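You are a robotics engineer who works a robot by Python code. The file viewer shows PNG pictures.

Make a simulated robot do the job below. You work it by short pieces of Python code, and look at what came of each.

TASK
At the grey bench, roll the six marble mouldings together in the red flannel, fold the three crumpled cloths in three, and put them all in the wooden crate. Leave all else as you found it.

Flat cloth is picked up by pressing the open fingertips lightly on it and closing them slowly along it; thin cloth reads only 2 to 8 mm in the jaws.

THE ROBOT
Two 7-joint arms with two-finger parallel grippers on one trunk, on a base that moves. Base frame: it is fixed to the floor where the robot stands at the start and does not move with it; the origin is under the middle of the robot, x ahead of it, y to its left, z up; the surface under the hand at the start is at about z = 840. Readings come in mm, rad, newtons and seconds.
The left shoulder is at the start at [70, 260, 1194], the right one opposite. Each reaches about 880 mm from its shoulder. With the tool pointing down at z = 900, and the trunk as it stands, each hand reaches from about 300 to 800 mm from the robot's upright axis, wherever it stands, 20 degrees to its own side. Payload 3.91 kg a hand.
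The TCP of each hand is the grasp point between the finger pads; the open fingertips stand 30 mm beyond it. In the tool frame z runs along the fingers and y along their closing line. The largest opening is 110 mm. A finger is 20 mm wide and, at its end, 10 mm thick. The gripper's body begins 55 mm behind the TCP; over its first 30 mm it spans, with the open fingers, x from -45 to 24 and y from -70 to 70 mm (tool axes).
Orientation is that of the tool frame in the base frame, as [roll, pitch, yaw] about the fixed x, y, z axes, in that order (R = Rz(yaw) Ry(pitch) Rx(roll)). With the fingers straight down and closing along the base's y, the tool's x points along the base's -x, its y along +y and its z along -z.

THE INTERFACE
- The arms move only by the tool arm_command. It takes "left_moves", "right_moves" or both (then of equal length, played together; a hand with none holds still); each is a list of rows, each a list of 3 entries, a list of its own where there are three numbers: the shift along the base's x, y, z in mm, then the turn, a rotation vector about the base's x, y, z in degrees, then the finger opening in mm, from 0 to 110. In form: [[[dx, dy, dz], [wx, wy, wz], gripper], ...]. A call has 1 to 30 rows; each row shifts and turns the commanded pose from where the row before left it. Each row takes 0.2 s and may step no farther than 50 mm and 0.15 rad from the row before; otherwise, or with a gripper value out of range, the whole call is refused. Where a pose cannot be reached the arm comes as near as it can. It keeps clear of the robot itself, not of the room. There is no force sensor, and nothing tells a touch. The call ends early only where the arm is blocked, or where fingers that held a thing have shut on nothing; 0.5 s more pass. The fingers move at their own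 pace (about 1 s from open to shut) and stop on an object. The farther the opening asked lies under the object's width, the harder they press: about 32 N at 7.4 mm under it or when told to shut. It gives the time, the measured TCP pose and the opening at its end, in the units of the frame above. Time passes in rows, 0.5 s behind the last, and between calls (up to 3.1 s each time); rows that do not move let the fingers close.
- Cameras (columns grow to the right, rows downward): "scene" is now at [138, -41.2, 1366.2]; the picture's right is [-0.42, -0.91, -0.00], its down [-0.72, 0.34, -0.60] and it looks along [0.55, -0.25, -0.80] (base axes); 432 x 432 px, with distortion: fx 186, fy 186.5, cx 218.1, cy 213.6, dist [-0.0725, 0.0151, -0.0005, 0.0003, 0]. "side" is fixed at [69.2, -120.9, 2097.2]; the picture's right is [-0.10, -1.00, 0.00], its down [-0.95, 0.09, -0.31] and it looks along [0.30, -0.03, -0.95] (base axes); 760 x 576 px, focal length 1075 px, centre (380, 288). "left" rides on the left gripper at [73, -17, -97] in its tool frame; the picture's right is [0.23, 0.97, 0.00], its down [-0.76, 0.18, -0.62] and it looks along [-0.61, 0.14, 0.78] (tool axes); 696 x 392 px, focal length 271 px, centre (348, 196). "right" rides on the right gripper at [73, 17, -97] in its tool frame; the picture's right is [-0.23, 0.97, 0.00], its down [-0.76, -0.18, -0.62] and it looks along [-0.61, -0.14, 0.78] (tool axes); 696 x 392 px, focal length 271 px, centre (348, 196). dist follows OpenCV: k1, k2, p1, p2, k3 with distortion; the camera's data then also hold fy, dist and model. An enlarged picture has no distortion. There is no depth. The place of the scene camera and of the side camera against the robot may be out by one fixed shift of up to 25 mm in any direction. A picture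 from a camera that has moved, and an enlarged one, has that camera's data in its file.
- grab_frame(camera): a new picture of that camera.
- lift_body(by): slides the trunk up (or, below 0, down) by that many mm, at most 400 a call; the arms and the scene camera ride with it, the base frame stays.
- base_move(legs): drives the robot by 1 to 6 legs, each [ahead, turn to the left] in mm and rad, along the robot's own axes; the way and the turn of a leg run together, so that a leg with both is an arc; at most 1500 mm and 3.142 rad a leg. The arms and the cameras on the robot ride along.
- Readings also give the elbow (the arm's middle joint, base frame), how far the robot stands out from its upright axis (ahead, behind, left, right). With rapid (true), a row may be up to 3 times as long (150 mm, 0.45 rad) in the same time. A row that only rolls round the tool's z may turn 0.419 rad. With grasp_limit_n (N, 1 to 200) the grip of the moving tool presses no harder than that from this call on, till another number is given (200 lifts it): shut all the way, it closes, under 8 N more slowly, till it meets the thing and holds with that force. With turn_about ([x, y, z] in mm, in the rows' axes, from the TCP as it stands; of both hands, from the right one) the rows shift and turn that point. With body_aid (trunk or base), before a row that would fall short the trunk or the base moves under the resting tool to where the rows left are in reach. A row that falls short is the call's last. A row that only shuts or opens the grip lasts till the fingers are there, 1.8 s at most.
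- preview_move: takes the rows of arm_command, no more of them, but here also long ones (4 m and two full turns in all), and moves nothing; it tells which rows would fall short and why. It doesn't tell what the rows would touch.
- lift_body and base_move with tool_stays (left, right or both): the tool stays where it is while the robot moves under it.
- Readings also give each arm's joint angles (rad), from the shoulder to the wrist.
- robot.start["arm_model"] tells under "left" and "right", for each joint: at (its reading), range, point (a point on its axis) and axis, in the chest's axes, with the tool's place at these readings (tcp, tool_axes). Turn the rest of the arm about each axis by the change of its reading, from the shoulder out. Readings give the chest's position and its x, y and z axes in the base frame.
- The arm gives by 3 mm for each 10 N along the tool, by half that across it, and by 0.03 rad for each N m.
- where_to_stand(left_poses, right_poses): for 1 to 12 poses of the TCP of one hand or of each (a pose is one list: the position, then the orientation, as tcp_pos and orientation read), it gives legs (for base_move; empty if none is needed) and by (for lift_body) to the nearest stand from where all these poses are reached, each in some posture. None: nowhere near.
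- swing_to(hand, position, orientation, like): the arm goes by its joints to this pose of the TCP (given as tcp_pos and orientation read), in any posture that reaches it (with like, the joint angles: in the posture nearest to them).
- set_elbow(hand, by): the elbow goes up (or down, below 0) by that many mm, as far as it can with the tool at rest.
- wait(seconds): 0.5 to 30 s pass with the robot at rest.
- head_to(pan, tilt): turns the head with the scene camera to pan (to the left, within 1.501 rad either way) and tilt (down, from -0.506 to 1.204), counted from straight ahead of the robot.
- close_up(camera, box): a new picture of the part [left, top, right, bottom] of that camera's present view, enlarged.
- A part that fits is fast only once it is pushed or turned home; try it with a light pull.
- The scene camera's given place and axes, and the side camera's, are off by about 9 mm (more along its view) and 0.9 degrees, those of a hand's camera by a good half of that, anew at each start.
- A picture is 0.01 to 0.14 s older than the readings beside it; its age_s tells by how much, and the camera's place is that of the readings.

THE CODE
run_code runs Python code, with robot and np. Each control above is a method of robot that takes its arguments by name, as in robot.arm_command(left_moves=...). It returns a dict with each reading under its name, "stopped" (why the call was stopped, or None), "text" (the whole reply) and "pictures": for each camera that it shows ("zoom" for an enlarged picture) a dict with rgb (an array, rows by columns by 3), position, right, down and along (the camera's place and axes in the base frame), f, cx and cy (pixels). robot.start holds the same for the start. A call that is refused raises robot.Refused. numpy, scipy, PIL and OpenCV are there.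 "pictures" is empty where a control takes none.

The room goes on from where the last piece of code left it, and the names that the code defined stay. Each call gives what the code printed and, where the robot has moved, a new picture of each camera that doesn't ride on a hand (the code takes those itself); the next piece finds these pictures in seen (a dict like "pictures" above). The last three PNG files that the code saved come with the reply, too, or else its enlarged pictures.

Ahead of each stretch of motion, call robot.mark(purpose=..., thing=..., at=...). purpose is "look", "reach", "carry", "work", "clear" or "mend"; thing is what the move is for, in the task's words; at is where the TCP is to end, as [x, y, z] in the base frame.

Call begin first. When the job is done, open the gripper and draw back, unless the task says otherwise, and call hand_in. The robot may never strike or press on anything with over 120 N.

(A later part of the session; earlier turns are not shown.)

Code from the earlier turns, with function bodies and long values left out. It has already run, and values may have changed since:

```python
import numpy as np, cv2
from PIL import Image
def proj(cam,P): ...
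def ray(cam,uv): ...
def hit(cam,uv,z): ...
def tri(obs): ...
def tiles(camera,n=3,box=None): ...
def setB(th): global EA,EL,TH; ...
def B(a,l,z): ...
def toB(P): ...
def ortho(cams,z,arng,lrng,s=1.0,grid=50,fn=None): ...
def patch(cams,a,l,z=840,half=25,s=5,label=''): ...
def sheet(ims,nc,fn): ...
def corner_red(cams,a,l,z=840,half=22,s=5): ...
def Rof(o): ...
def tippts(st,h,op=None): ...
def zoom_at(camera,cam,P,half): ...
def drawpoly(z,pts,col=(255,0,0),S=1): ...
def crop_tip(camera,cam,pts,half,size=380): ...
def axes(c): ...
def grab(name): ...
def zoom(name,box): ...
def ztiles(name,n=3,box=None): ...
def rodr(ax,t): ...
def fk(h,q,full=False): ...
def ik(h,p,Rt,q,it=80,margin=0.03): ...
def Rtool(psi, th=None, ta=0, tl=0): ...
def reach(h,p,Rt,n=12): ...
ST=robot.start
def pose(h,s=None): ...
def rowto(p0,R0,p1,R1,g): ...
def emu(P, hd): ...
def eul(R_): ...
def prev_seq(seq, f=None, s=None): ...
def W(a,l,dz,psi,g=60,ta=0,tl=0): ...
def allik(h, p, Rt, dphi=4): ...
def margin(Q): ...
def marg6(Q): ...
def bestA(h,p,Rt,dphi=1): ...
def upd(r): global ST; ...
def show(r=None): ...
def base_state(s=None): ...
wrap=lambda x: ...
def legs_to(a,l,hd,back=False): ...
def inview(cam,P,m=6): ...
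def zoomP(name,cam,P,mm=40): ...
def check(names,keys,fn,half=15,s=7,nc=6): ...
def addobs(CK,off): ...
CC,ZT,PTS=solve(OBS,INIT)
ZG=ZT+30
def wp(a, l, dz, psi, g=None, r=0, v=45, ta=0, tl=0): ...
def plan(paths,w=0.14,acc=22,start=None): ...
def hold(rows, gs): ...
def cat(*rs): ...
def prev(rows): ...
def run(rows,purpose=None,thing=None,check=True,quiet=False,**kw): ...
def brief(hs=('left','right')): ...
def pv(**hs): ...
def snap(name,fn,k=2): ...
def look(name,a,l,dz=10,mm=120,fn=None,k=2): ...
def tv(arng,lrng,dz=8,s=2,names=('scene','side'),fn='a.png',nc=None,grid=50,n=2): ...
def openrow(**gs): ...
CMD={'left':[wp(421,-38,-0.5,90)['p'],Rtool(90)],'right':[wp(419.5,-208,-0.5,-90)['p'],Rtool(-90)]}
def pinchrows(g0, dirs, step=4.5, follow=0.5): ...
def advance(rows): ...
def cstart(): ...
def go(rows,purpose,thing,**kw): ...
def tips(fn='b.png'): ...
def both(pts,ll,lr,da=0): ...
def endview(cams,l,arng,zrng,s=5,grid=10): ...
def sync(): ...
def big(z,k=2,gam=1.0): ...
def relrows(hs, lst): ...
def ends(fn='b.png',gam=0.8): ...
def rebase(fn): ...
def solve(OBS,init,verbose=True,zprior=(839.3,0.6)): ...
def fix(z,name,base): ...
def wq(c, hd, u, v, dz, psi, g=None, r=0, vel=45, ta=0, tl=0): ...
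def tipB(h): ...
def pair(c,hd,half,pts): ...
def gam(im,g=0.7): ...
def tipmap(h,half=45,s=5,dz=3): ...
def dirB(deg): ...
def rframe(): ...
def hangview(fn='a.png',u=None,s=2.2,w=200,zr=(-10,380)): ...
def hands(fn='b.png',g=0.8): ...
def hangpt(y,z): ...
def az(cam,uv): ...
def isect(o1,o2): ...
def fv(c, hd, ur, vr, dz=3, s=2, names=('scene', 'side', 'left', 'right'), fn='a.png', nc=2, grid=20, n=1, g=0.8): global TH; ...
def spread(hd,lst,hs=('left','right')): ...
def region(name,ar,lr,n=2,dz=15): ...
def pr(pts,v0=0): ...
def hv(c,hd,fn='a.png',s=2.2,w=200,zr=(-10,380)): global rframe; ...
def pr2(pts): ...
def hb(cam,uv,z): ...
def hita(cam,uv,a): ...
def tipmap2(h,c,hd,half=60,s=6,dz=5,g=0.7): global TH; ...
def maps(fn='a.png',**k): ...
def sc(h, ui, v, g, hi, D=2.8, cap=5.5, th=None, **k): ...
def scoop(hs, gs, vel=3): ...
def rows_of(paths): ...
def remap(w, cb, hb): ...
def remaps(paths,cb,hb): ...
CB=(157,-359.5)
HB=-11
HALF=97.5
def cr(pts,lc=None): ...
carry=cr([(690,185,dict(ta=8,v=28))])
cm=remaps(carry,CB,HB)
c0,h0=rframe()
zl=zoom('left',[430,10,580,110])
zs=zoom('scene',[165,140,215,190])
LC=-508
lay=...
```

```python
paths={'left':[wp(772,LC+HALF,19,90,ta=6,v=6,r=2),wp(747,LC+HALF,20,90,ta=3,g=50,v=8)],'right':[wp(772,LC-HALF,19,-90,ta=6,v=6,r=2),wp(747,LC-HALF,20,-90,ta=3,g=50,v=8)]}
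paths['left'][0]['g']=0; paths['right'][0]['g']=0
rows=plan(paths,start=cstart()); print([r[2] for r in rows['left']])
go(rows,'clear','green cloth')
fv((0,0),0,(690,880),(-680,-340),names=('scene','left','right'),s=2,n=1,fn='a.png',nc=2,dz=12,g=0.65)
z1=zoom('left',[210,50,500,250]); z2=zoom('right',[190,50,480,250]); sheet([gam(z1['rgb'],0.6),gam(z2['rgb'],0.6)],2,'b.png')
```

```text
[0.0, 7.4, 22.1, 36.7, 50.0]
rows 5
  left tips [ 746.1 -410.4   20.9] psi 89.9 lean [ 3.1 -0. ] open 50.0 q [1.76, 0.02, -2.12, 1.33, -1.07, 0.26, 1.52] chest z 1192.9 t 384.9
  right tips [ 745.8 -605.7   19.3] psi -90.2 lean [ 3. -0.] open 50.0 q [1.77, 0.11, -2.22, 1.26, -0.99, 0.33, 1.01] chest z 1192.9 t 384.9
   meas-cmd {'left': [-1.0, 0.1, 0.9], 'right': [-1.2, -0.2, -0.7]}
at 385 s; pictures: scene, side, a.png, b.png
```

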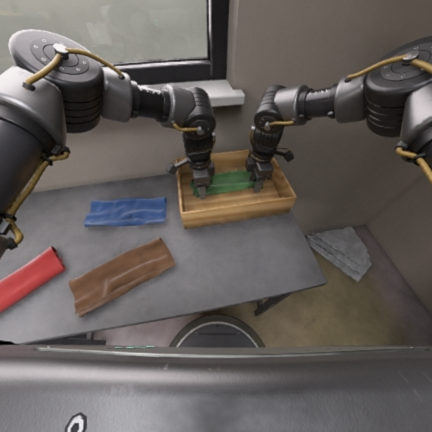

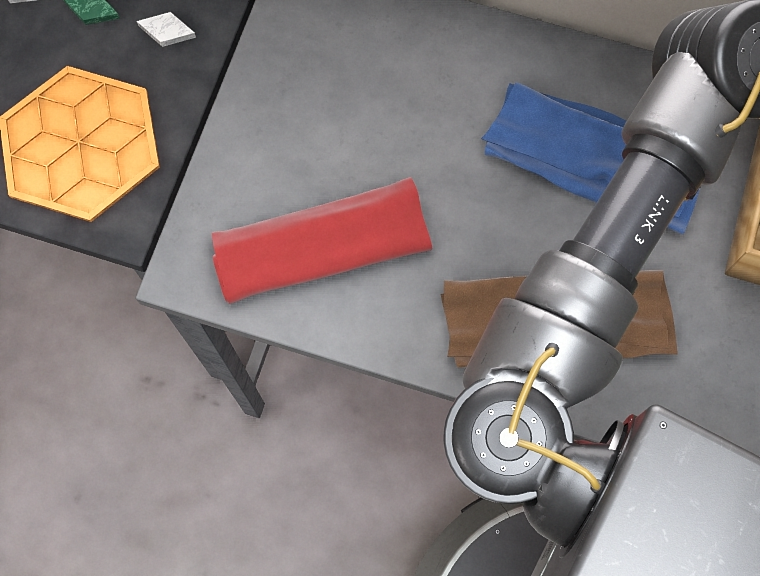

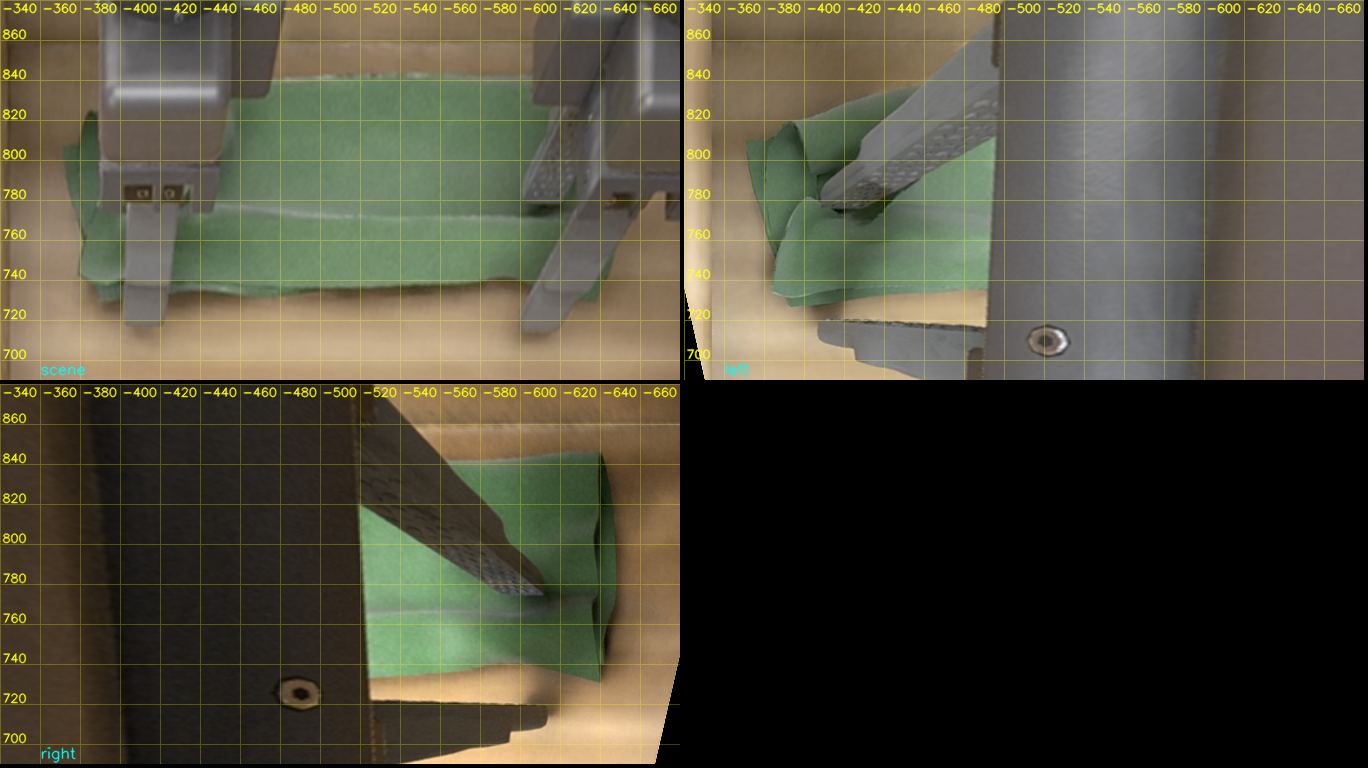

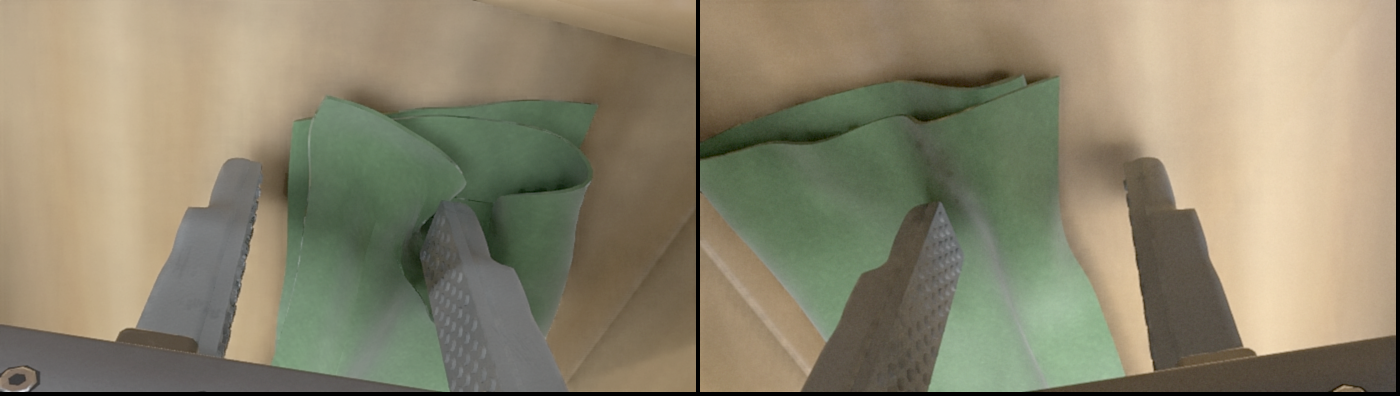

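```python
CB,h0=rframe(); print(CB,h0)
c=(41.5,-319.1); hd=19.8; HBR=27
over={'left':[wq(c,hd,452,100,110,90,g=55,v=0) if False else wq(c,hd,452,100,110,90,g=55,vel=36)],'right':[wq(c,hd,456,-98,110,-90,g=55,vel=36)]}
ov=remaps(over,CB,HBR)
up=cr([(745,60,dict(ta=3,r=25,v=20)),(725,128,dict(r=35,v=34))])
paths={h:up[h]+ov[h] for h in up}
print({h:np.round(toB(ov[h][0]['p']),0) for h in ov})
rows=plan(paths,start=cstart())
# lowest fingertip height while passing the crate's near wall
for h in rows:
    P=toB(CMD[h][0]+np.cumsum([r[0] for r in rows[h]],0)); print(h,np.round(P[:,[0,1]]).tolist(),np.round(P[:,2]-ZG).tolist())
down={'left':[wq(c,hd,452,100,0,90,g=55)],'right':[wq(c,hd,456,-98,0,-90,g=55)]}
print(prev(plan({h:paths[h]+remaps(down,CB,HBR)[h] for h in paths},start=cstart())))
```

```text
[ 155.65301748 -361.52110332] -10.929180110766007
{'left': array([ 552., -304.,  978.]), 'right': array([ 495., -493.,  978.])}
left [[745.0, -410.0], [743.0, -411.0], [740.0, -411.0], [732.0, -410.0], [714.0, -403.0], [692.0, -390.0], [670.0, -376.0], [647.0, -362.0], [625.0, -349.0], [603.0, -335.0], [580.0, -321.0], [561.0, -309.0], [552.0, -304.0]] [33.0, 51.0, 72.0, 102.0, 123.0, 125.0, 122.0, 120.0, 118.0, 115.0, 113.0, 111.0, 110.0]
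right [[745.0, -606.0], [743.0, -606.0], [740.0, -606.0], [732.0, -605.0], [711.0, -598.0], [681.0, -584.0], [651.0, -569.0], [621.0, -555.0], [592.0, -540.0], [562.0, -526.0], [532.0, -511.0], [506.0, -498.0], [495.0, -493.0]] [33.0, 51.0, 72.0, 102.0, 124.0, 125.0, 122.0, 120.0, 118.0, 115.0, 113.0, 111.0, 110.0]
every row is in reach
at 385 s; pictures: scene, side
```

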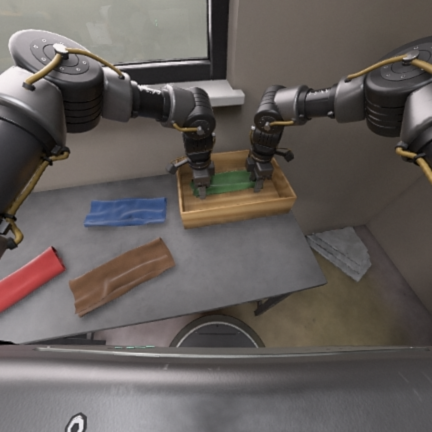

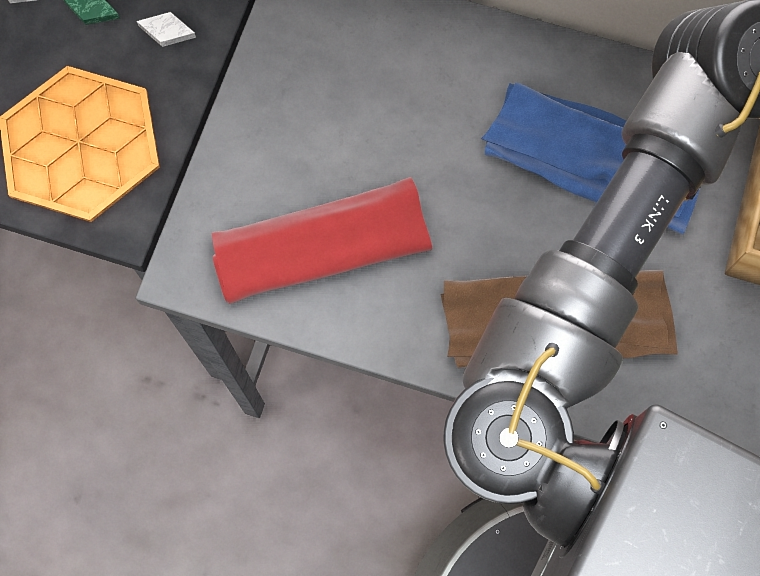

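```python
fv(c,hd,(400,580),(-170,170),names=('scene',),s=2.5,n=2,fn='c.png',nc=1,dz=5)
go(rows,'reach','brown cloth')
fv((0,0),0,(690,880),(-700,-330),names=('scene',),s=2.5,n=2,fn='b.png',nc=1,dz=12,g=0.65)
robot.mark(purpose='reach',thing='brown cloth',at=[float(x) for x in over['left'][0]['p']])
c0,h0=rframe()
rebase(lambda: robot.base_move(legs=[[0.,float(np.radians(HBR-h0))]]))
sync()
fv(c,hd,(400,580),(-170,170),names=('left','right'),s=2,fn='a.png',dz=5)
```

```text
rows 13
  left tips [ 551.6 -303.3  110.8] psi 72.2 lean [-0.2 -0.1] open 55.1 q [2.0, 0.31, -1.92, 2.33, -1.14, 0.16, 1.86] chest z 1193.1 t 388.0
  right tips [ 493.1 -492.5  109.4] psi -108.1 lean [ 0.4 -0.1] open 55.1 q [1.97, 0.11, -1.84, 2.29, -1.15, 0.16, 2.28] chest z 1193.1 t 388.0
   meas-cmd {'left': [-0.6, 0.2, 0.8], 'right': [-1.7, 0.5, -0.6]}
base at [ 156.3 -361.7 1193.1] heading 27.1 stopped None
  left tips [432.7 -71.4 110.4] psi 110.2 lean [-0.2 -0.3] open 55.1 q [2.0, 0.32, -1.92, 2.33, -1.14, 0.16, 1.86] chest z 1193.1 t 390.4
  right tips [ 503.2 -257.2  109.9] psi -70.1 lean [0.3 0.1] open 55.1 q [1.97, 0.12, -1.83, 2.28, -1.16, 0.16, 2.28] chest z 1193.1 t 390.4
at 390 s; pictures: scene, side, c.png, b.png, a.png
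```

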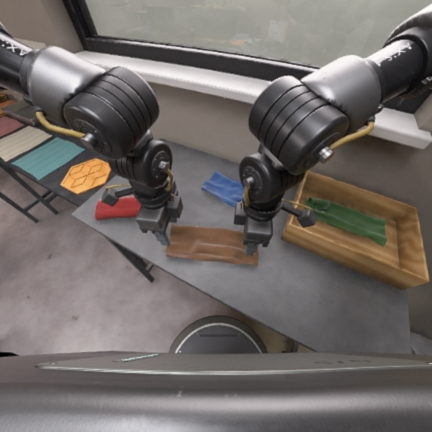

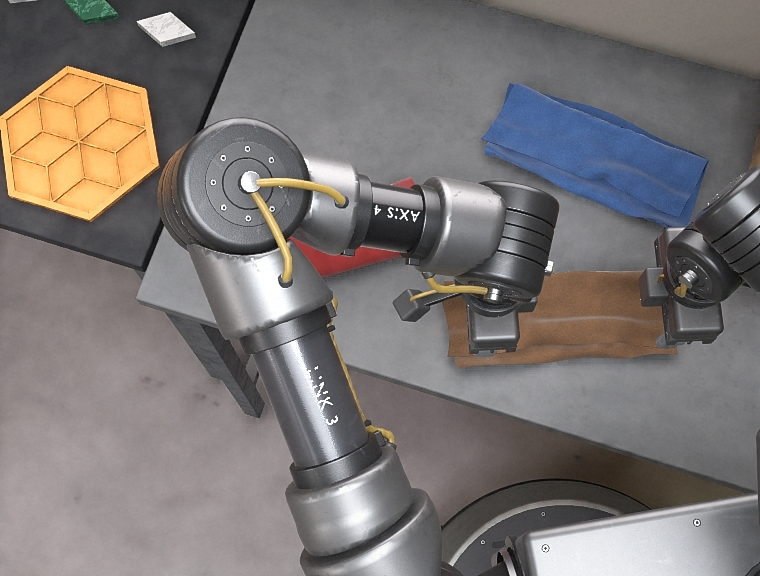

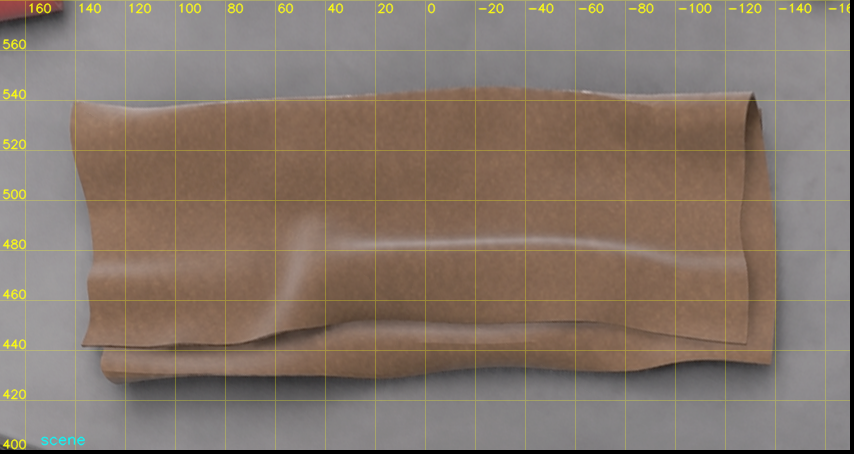

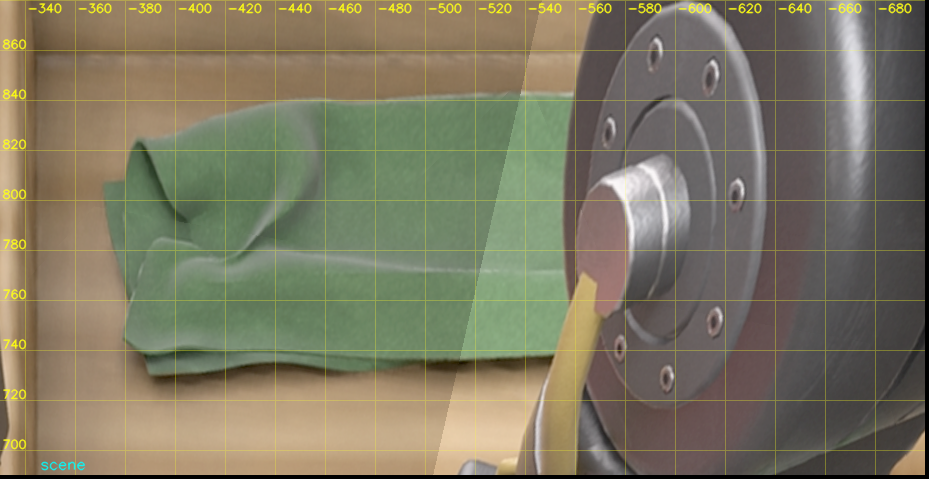

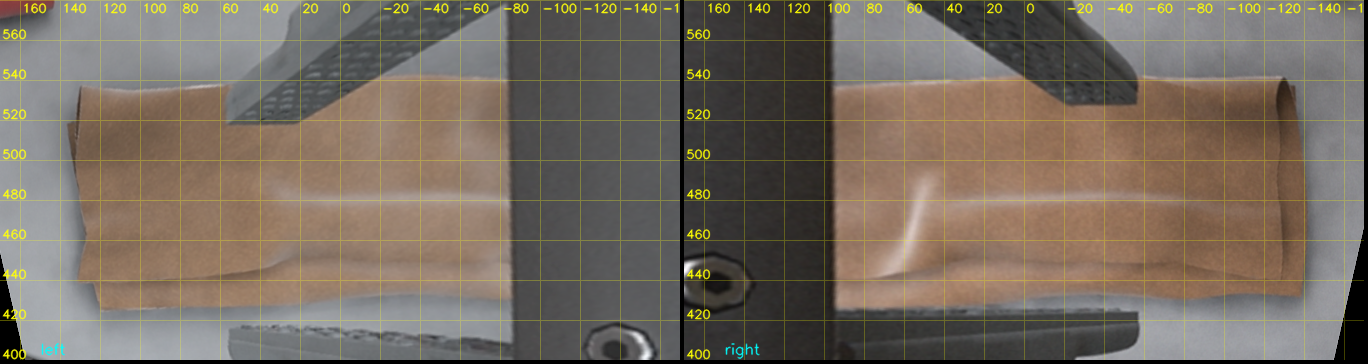

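```python
VL,VR=97,-100
HS={'left':(476,VL,1.4,3.0),'right':(482,VR,1.7,2.9)}
paths={h:[sc(h,ui,v,57,16,D=D,vel=30,r=6),sc(h,ui,v,57,hi,D=D,vel=5)] for h,(ui,v,hi,D) in HS.items()}
rows=plan(paths,start=cstart()); 
go(rows,'reach','brown cloth')
tips('a.png')
go(rows_of(scoop({h:(ui+1,v,hi,D) for h,(ui,v,hi,D) in HS.items()},[51,44,37,30,24])),'reach','brown cloth')
tips('b.png')
```

```text
rows 8
  left tips [429.5 -75.8   3. ] psi 109.8 lean [2.2 1. ] open 58.1 q [1.74, 0.24, -2.06, 2.28, -1.13, -0.19, 1.84] chest z 1192.6 t 392.4
  right tips [ 501.7 -259.1    3.2] psi -70.1 lean [2.1 0.9] open 58.1 q [1.74, 0.04, -2.01, 2.22, -1.15, -0.16, 2.25] chest z 1192.6 t 392.4
   meas-cmd {'left': [-0.0, 0.3, 2.9], 'right': [-0.2, 0.4, 2.7]}
rows 5
  left tips [442.6 -71.8   3.2] psi 109.7 lean [4.4 1.5] open 24.5 q [1.74, 0.24, -2.06, 2.26, -1.13, -0.22, 1.81] chest z 1192.5 t 393.9
  right tips [ 515.9 -254.2    3.4] psi -70.0 lean [4.3 1.7] open 22.4 q [1.74, 0.04, -2.02, 2.2, -1.16, -0.18, 2.22] chest z 1192.5 t 393.9
   meas-cmd {'left': [-3.4, -1.4, 2.9], 'right': [-2.4, -0.6, 2.7]}
at 394 s; pictures: scene, side, a.png, b.png
```

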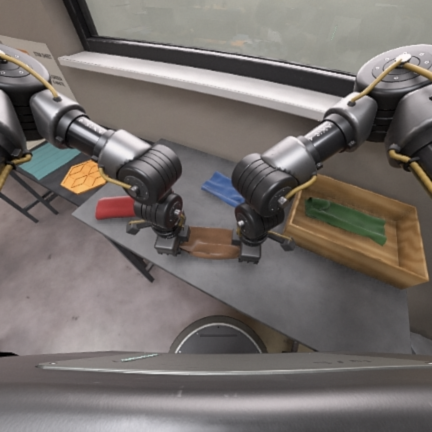

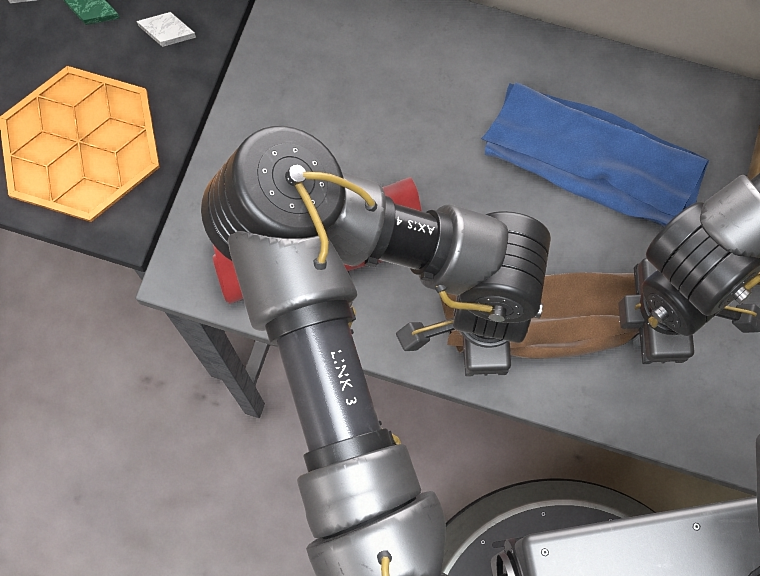

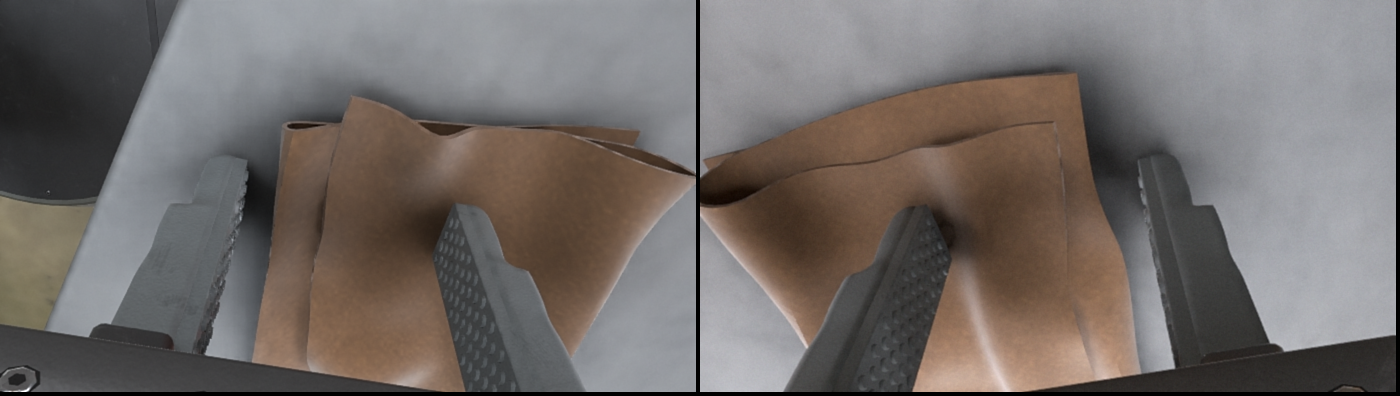

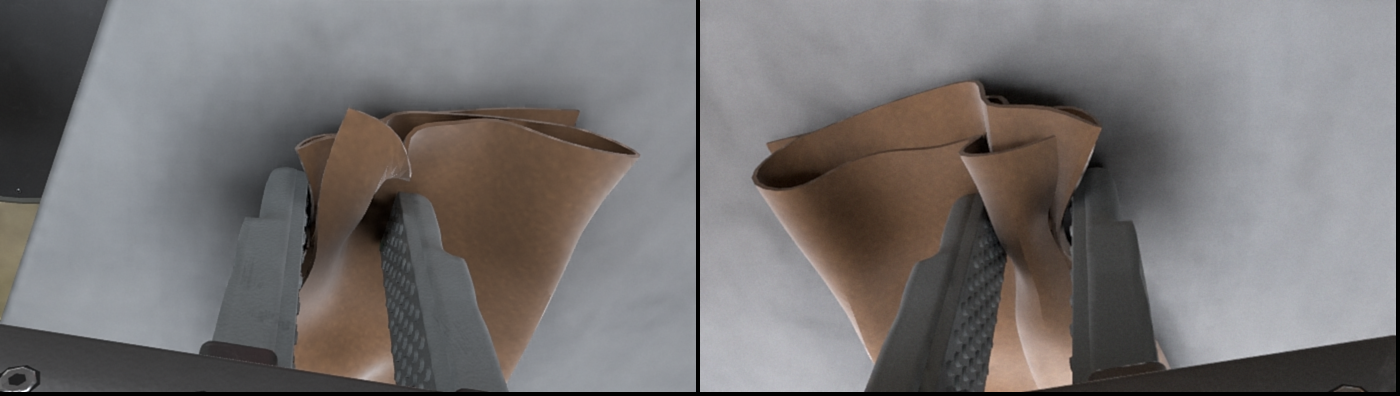

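```python
rows=hold(rows_of(scoop({h:(ui+1,v,hi,D) for h,(ui,v,hi,D) in HS.items()},[18,12,7])),[0,0])
go(rows,'reach','brown cloth')
tips('a.png')
print(ST['left_opening'],ST['right_opening'])
if min(ST['left_opening'],ST['right_opening'])>4:
    paths={'left':[wq(c,hd,478,VL,25,90,ta=5,vel=9,r=8),wq(c,hd,490,VL-2,85,90,ta=6,vel=16)],'right':[wq(c,hd,482,VR,25,-90,ta=5,vel=9,r=8),wq(c,hd,490,VR-2,85,-90,ta=6,vel=16)]}
    go(paths,'carry','brown cloth')
    tips('b.png'); z=look('scene',505,-155,50,190); Image.fromarray(big(z,2,0.7)).save('c.png')
```

```text
rows 5
  left tips [454.4 -68.5   3.6] psi 109.7 lean [5.5 1.9] open 6.5 q [1.74, 0.25, -2.06, 2.23, -1.13, -0.22, 1.79] chest z 1192.5 t 395.5
  right tips [ 524.8 -250.9    3.6] psi -70.3 lean [5.4 1.7] open 6.1 q [1.74, 0.04, -2.02, 2.18, -1.17, -0.18, 2.21] chest z 1192.5 t 395.5
   meas-cmd {'left': [0.1, -1.0, 2.6], 'right': [-1.9, -0.1, 2.3]}
6.5 6.1
rows 7
  left tips [470.4 -63.6  84.5] psi 109.9 lean [5.8 2. ] open 6.1 q [1.93, 0.28, -1.96, 2.26, -1.16, -0.01, 1.81] chest z 1193.8 t 397.7
  right tips [ 537.  -248.6   85. ] psi -70.3 lean [5.8 1.9] open 5.8 q [1.92, 0.11, -1.9, 2.24, -1.2, 0.01, 2.23] chest z 1193.8 t 397.7
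   meas-cmd {'left': [-0.1, 0.2, -0.5], 'right': [-0.1, 0.6, -0.0]}
at 398 s; pictures: scene, side, a.png, b.png, c.png
```

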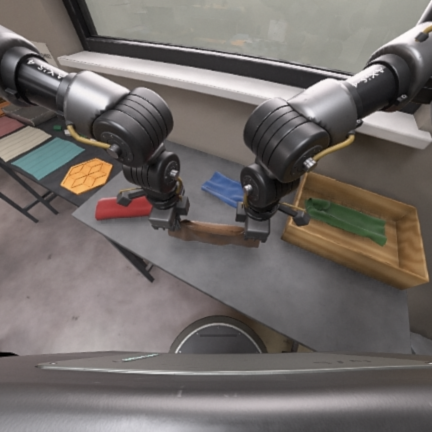

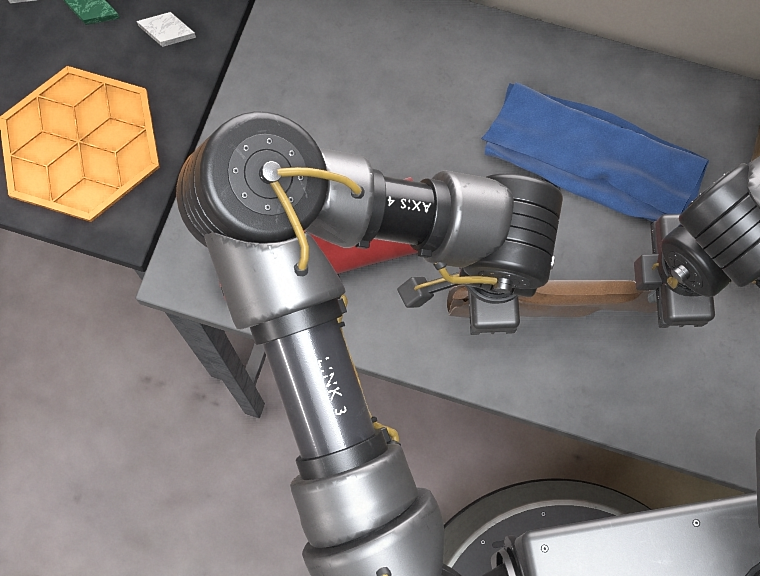

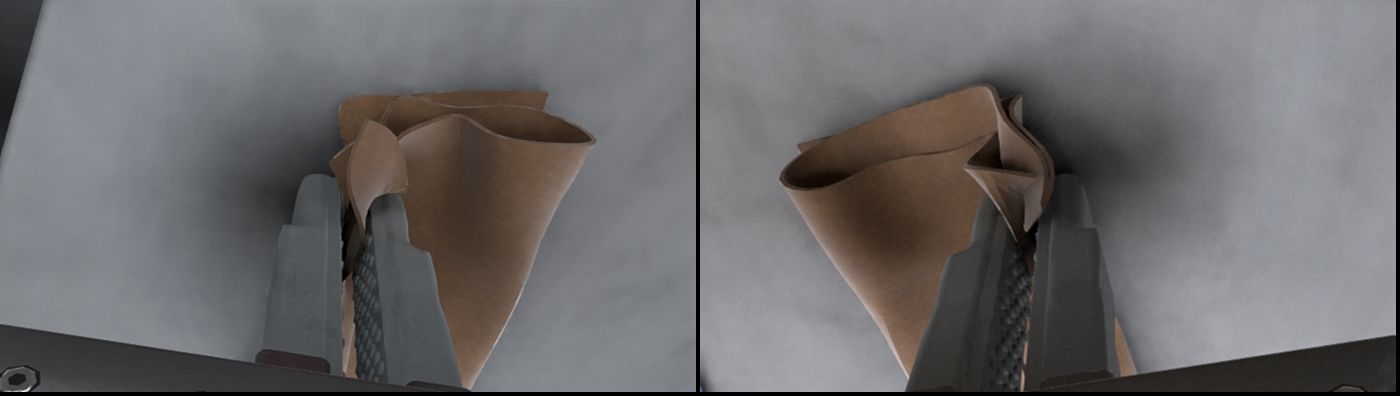

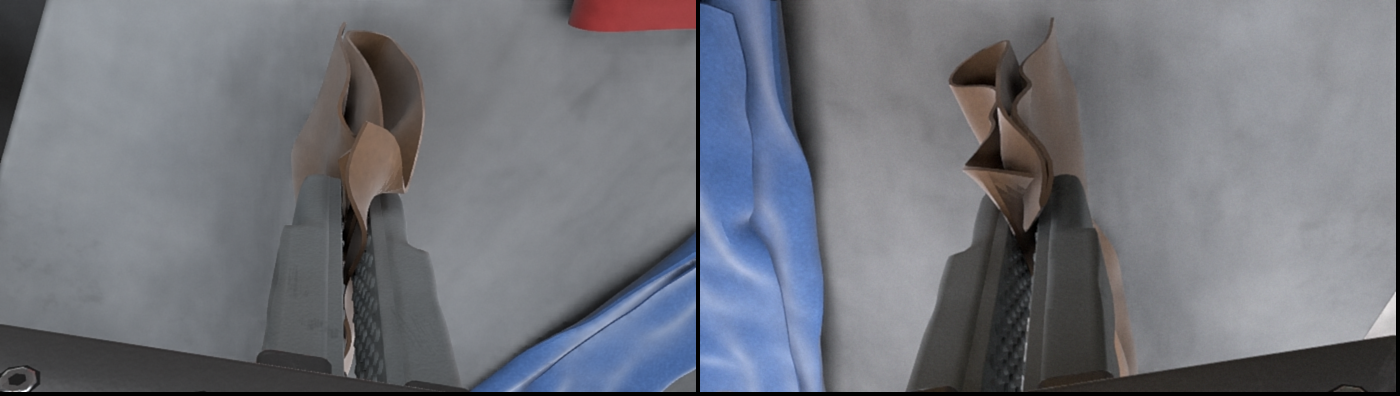

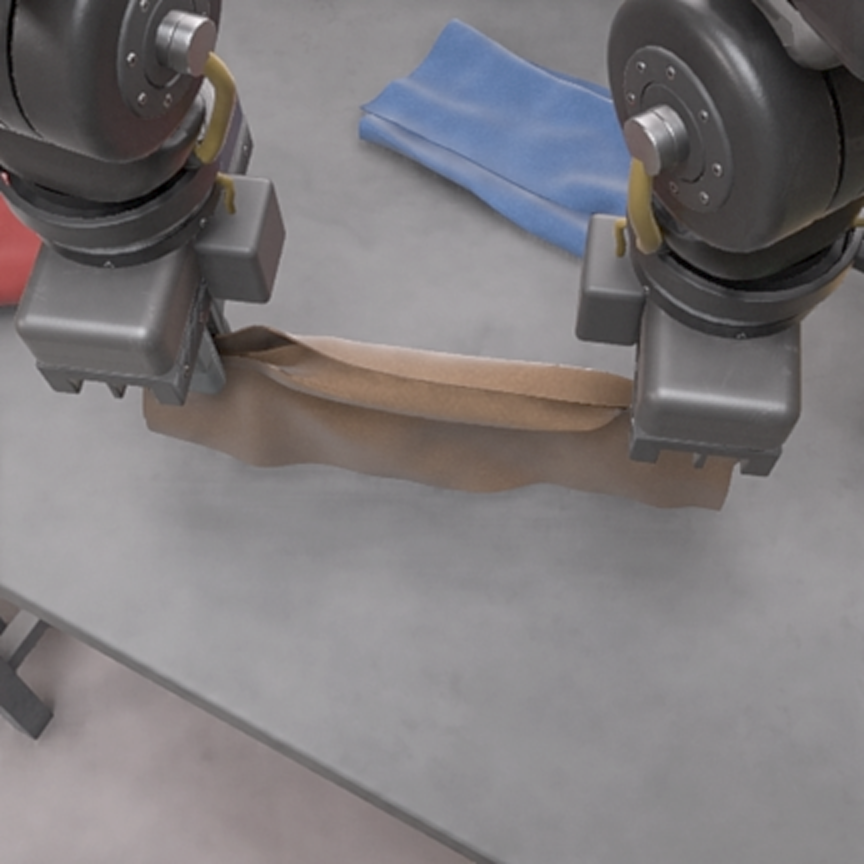

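```python
CB,h0=rframe(); HALF=98; LC=-509
carry=cr([(690,185,dict(ta=8,v=32))]); cm=remaps(carry,CB,HB)
go(cm,'carry','brown cloth')
robot.mark(purpose='carry',thing='brown cloth',at=[float(x) for x in B(690,LC+HALF,ZT+215)])
c0,h0=rframe()
rebase(lambda: robot.base_move(legs=[[0.,float(np.radians(HB-h0))]]))
hv((0,0),0,'a.png',s=2.2,w=180,zr=(60,260)); hands('b.png')
```

```text
rows 8
  left tips [606.7 -71.4 185.2] psi 127.8 lean [6.4 4.8] open 6.1 q [2.12, 0.08, -1.98, 1.69, -1.18, 0.36, 1.78] chest z 1193.0 t 400.4
  right tips [ 728.6 -225.5  185.1] psi -52.1 lean [6.2 4.8] open 5.8 q [2.08, 0.3, -2.0, 1.67, -1.19, 0.33, 1.18] chest z 1193.0 t 400.4
   meas-cmd {'left': [-0.6, -0.3, 0.2], 'right': [0.5, -0.1, 0.1]}
base at [ 155.6 -362.  1193. ] heading -10.7 stopped None
  left tips [ 690.2 -409.   184.5] psi 90.2 lean [ 8.1 -0.1] open 6.1 q [2.11, 0.08, -1.98, 1.69, -1.18, 0.36, 1.78] chest z 1193.0 t 403.1
  right tips [ 691.  -605.4  184.8] psi -89.8 lean [8. 0.] open 5.8 q [2.08, 0.3, -2.0, 1.67, -1.19, 0.33, 1.18] chest z 1193.0 t 403.1
at 403 s; pictures: scene, side, a.png, b.png
```

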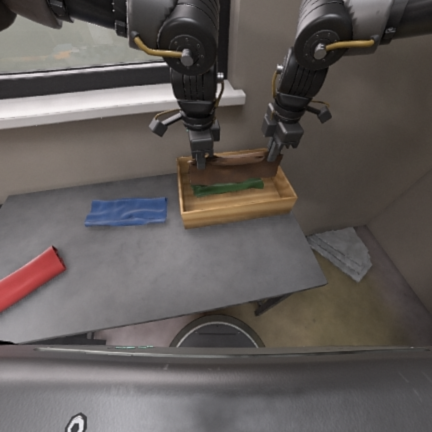

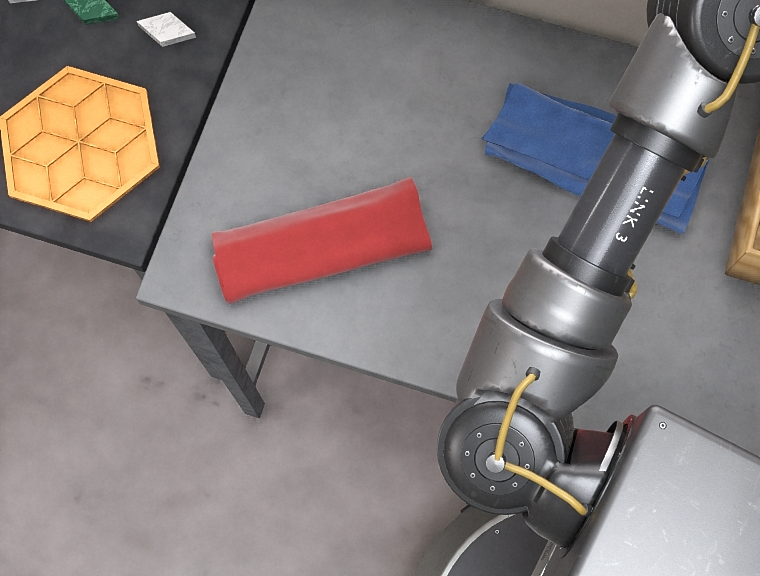

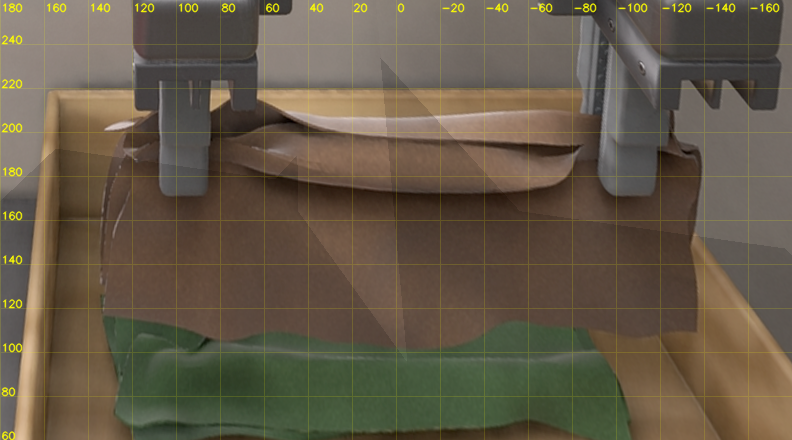

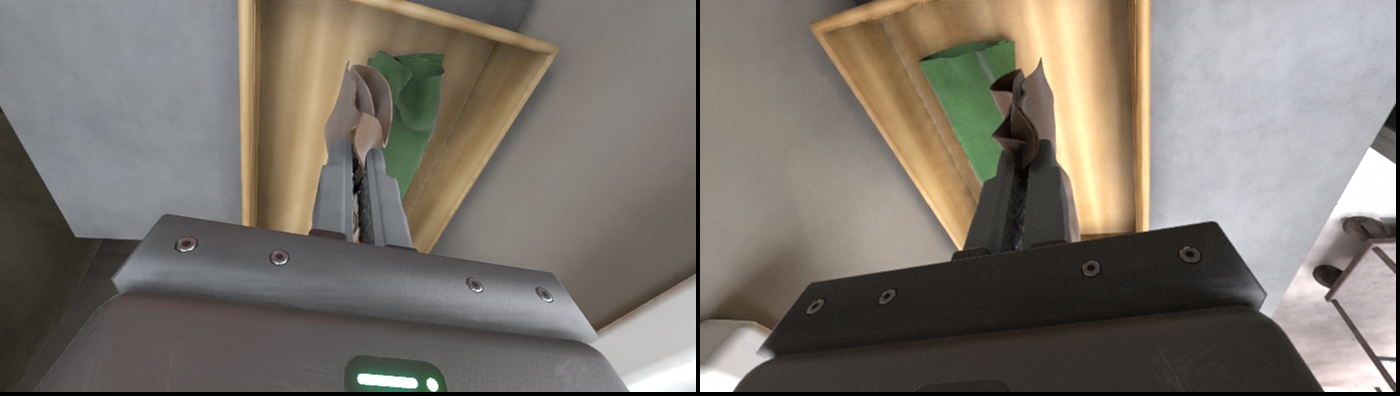

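```python
lay=cr([(795,146,dict(ta=23,r=25,v=28)),(842,96,dict(ta=25,r=8,v=16)),(836,78,dict(ta=23,r=8,v=9)),(800,44,dict(ta=14,r=8,v=10)),(776,29,dict(ta=7,v=8))])
go(lay,'carry','brown cloth')
def cview():
    fv((0,0),0,(690,880),(-680,-340),names=('scene','left','right'),s=2,n=1,fn='a.png',nc=2,dz=20,g=0.65)
    z1=zoom('left',[190,30,520,250]); z2=zoom('right',[170,30,500,250]); sheet([gam(z1['rgb'],0.6),gam(z2['rgb'],0.6)],2,'b.png')
cview()
```

```text
rows 19
  left tips [ 775.6 -410.1   28.7] psi 89.7 lean [ 6.9 -0.3] open 6.1 q [1.79, -0.01, -2.19, 1.27, -1.02, 0.26, 1.51] chest z 1193.1 t 407.4
  right tips [ 777.2 -606.9   29. ] psi -90.0 lean [7.  0.1] open 5.8 q [1.74, 0.12, -2.14, 1.16, -1.04, 0.27, 0.92] chest z 1193.1 t 407.4
   meas-cmd {'left': [-0.4, 1.1, -0.3], 'right': [1.2, 0.0, 0.0]}
at 408 s; pictures: scene, side, a.png, b.png
```

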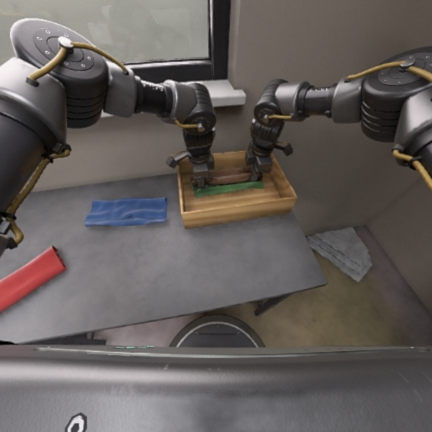

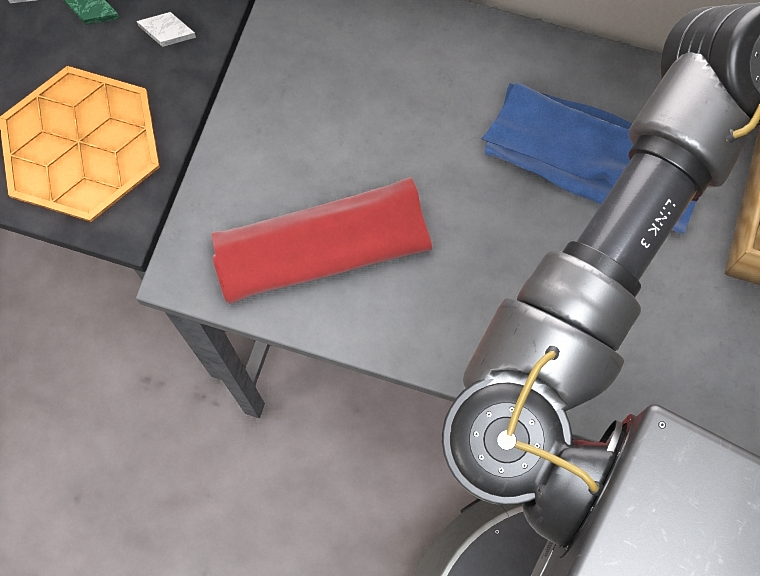

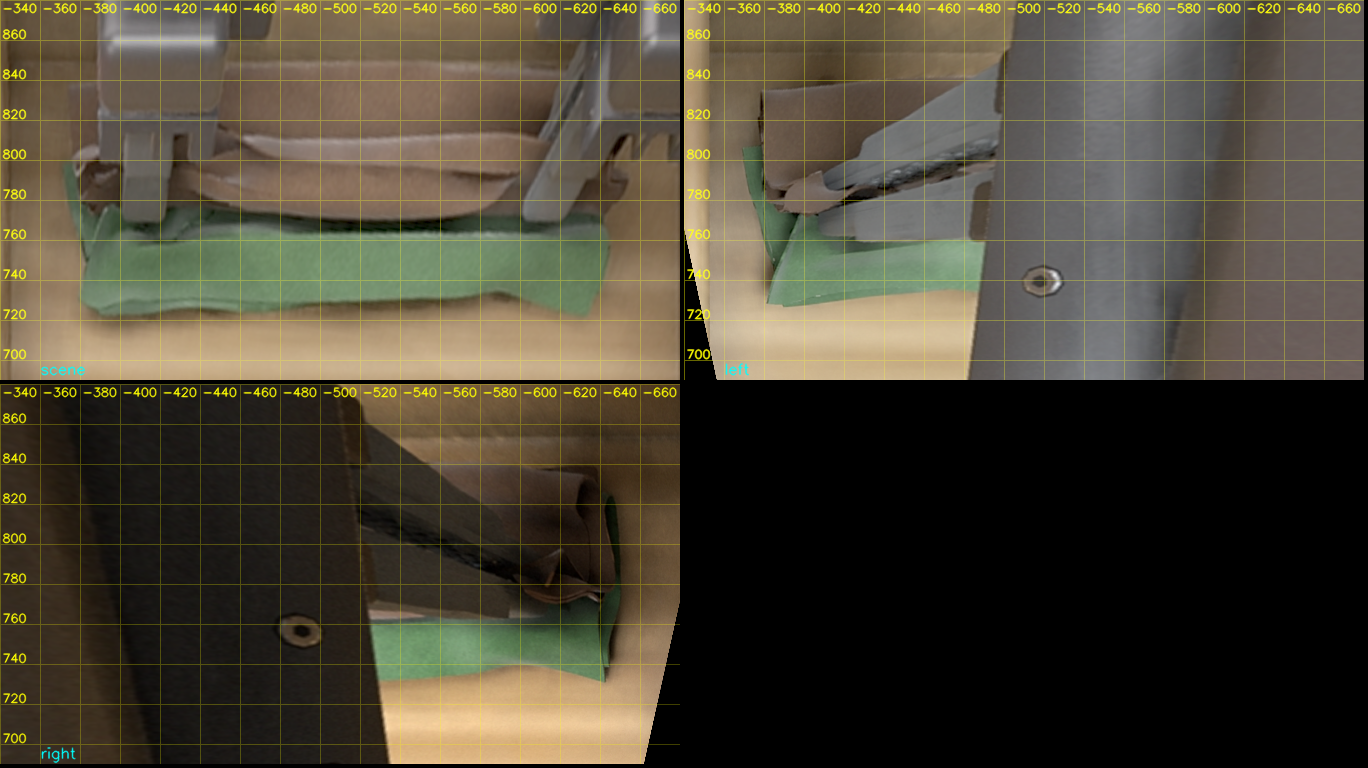

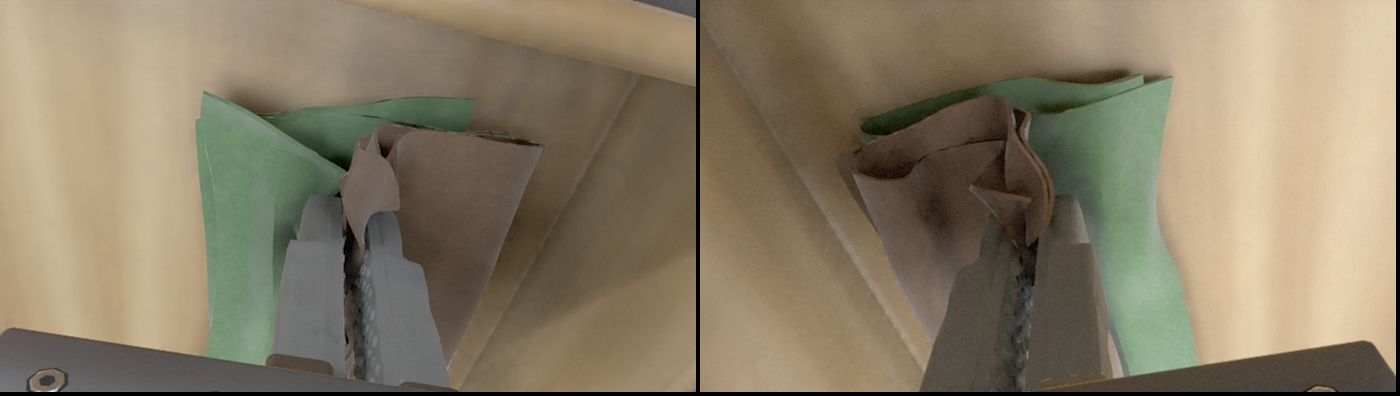

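```python
paths=cr([(748,32,dict(ta=2,g=52,v=8))])
rows=plan(paths,start=cstart()); print([r[2] for r in rows['left']])
go(rows,'clear','brown cloth')
cview()
```

```text
[12.7, 26.2, 39.7, 52.0]
rows 4
  left tips [ 747.9 -409.9   32.2] psi 89.8 lean [ 2.2 -0.4] open 52.4 q [1.79, 0.01, -2.15, 1.32, -1.04, 0.31, 1.53] chest z 1193.4 t 408.8
  right tips [ 748.7 -606.6   32.7] psi -90.0 lean [ 2.1 -0.1] open 52.4 q [1.76, 0.12, -2.15, 1.22, -1.08, 0.34, 0.95] chest z 1193.4 t 408.8
   meas-cmd {'left': [-0.2, 1.3, 0.2], 'right': [0.7, 0.5, 0.7]}
at 409 s; pictures: scene, side, a.png, b.png
```

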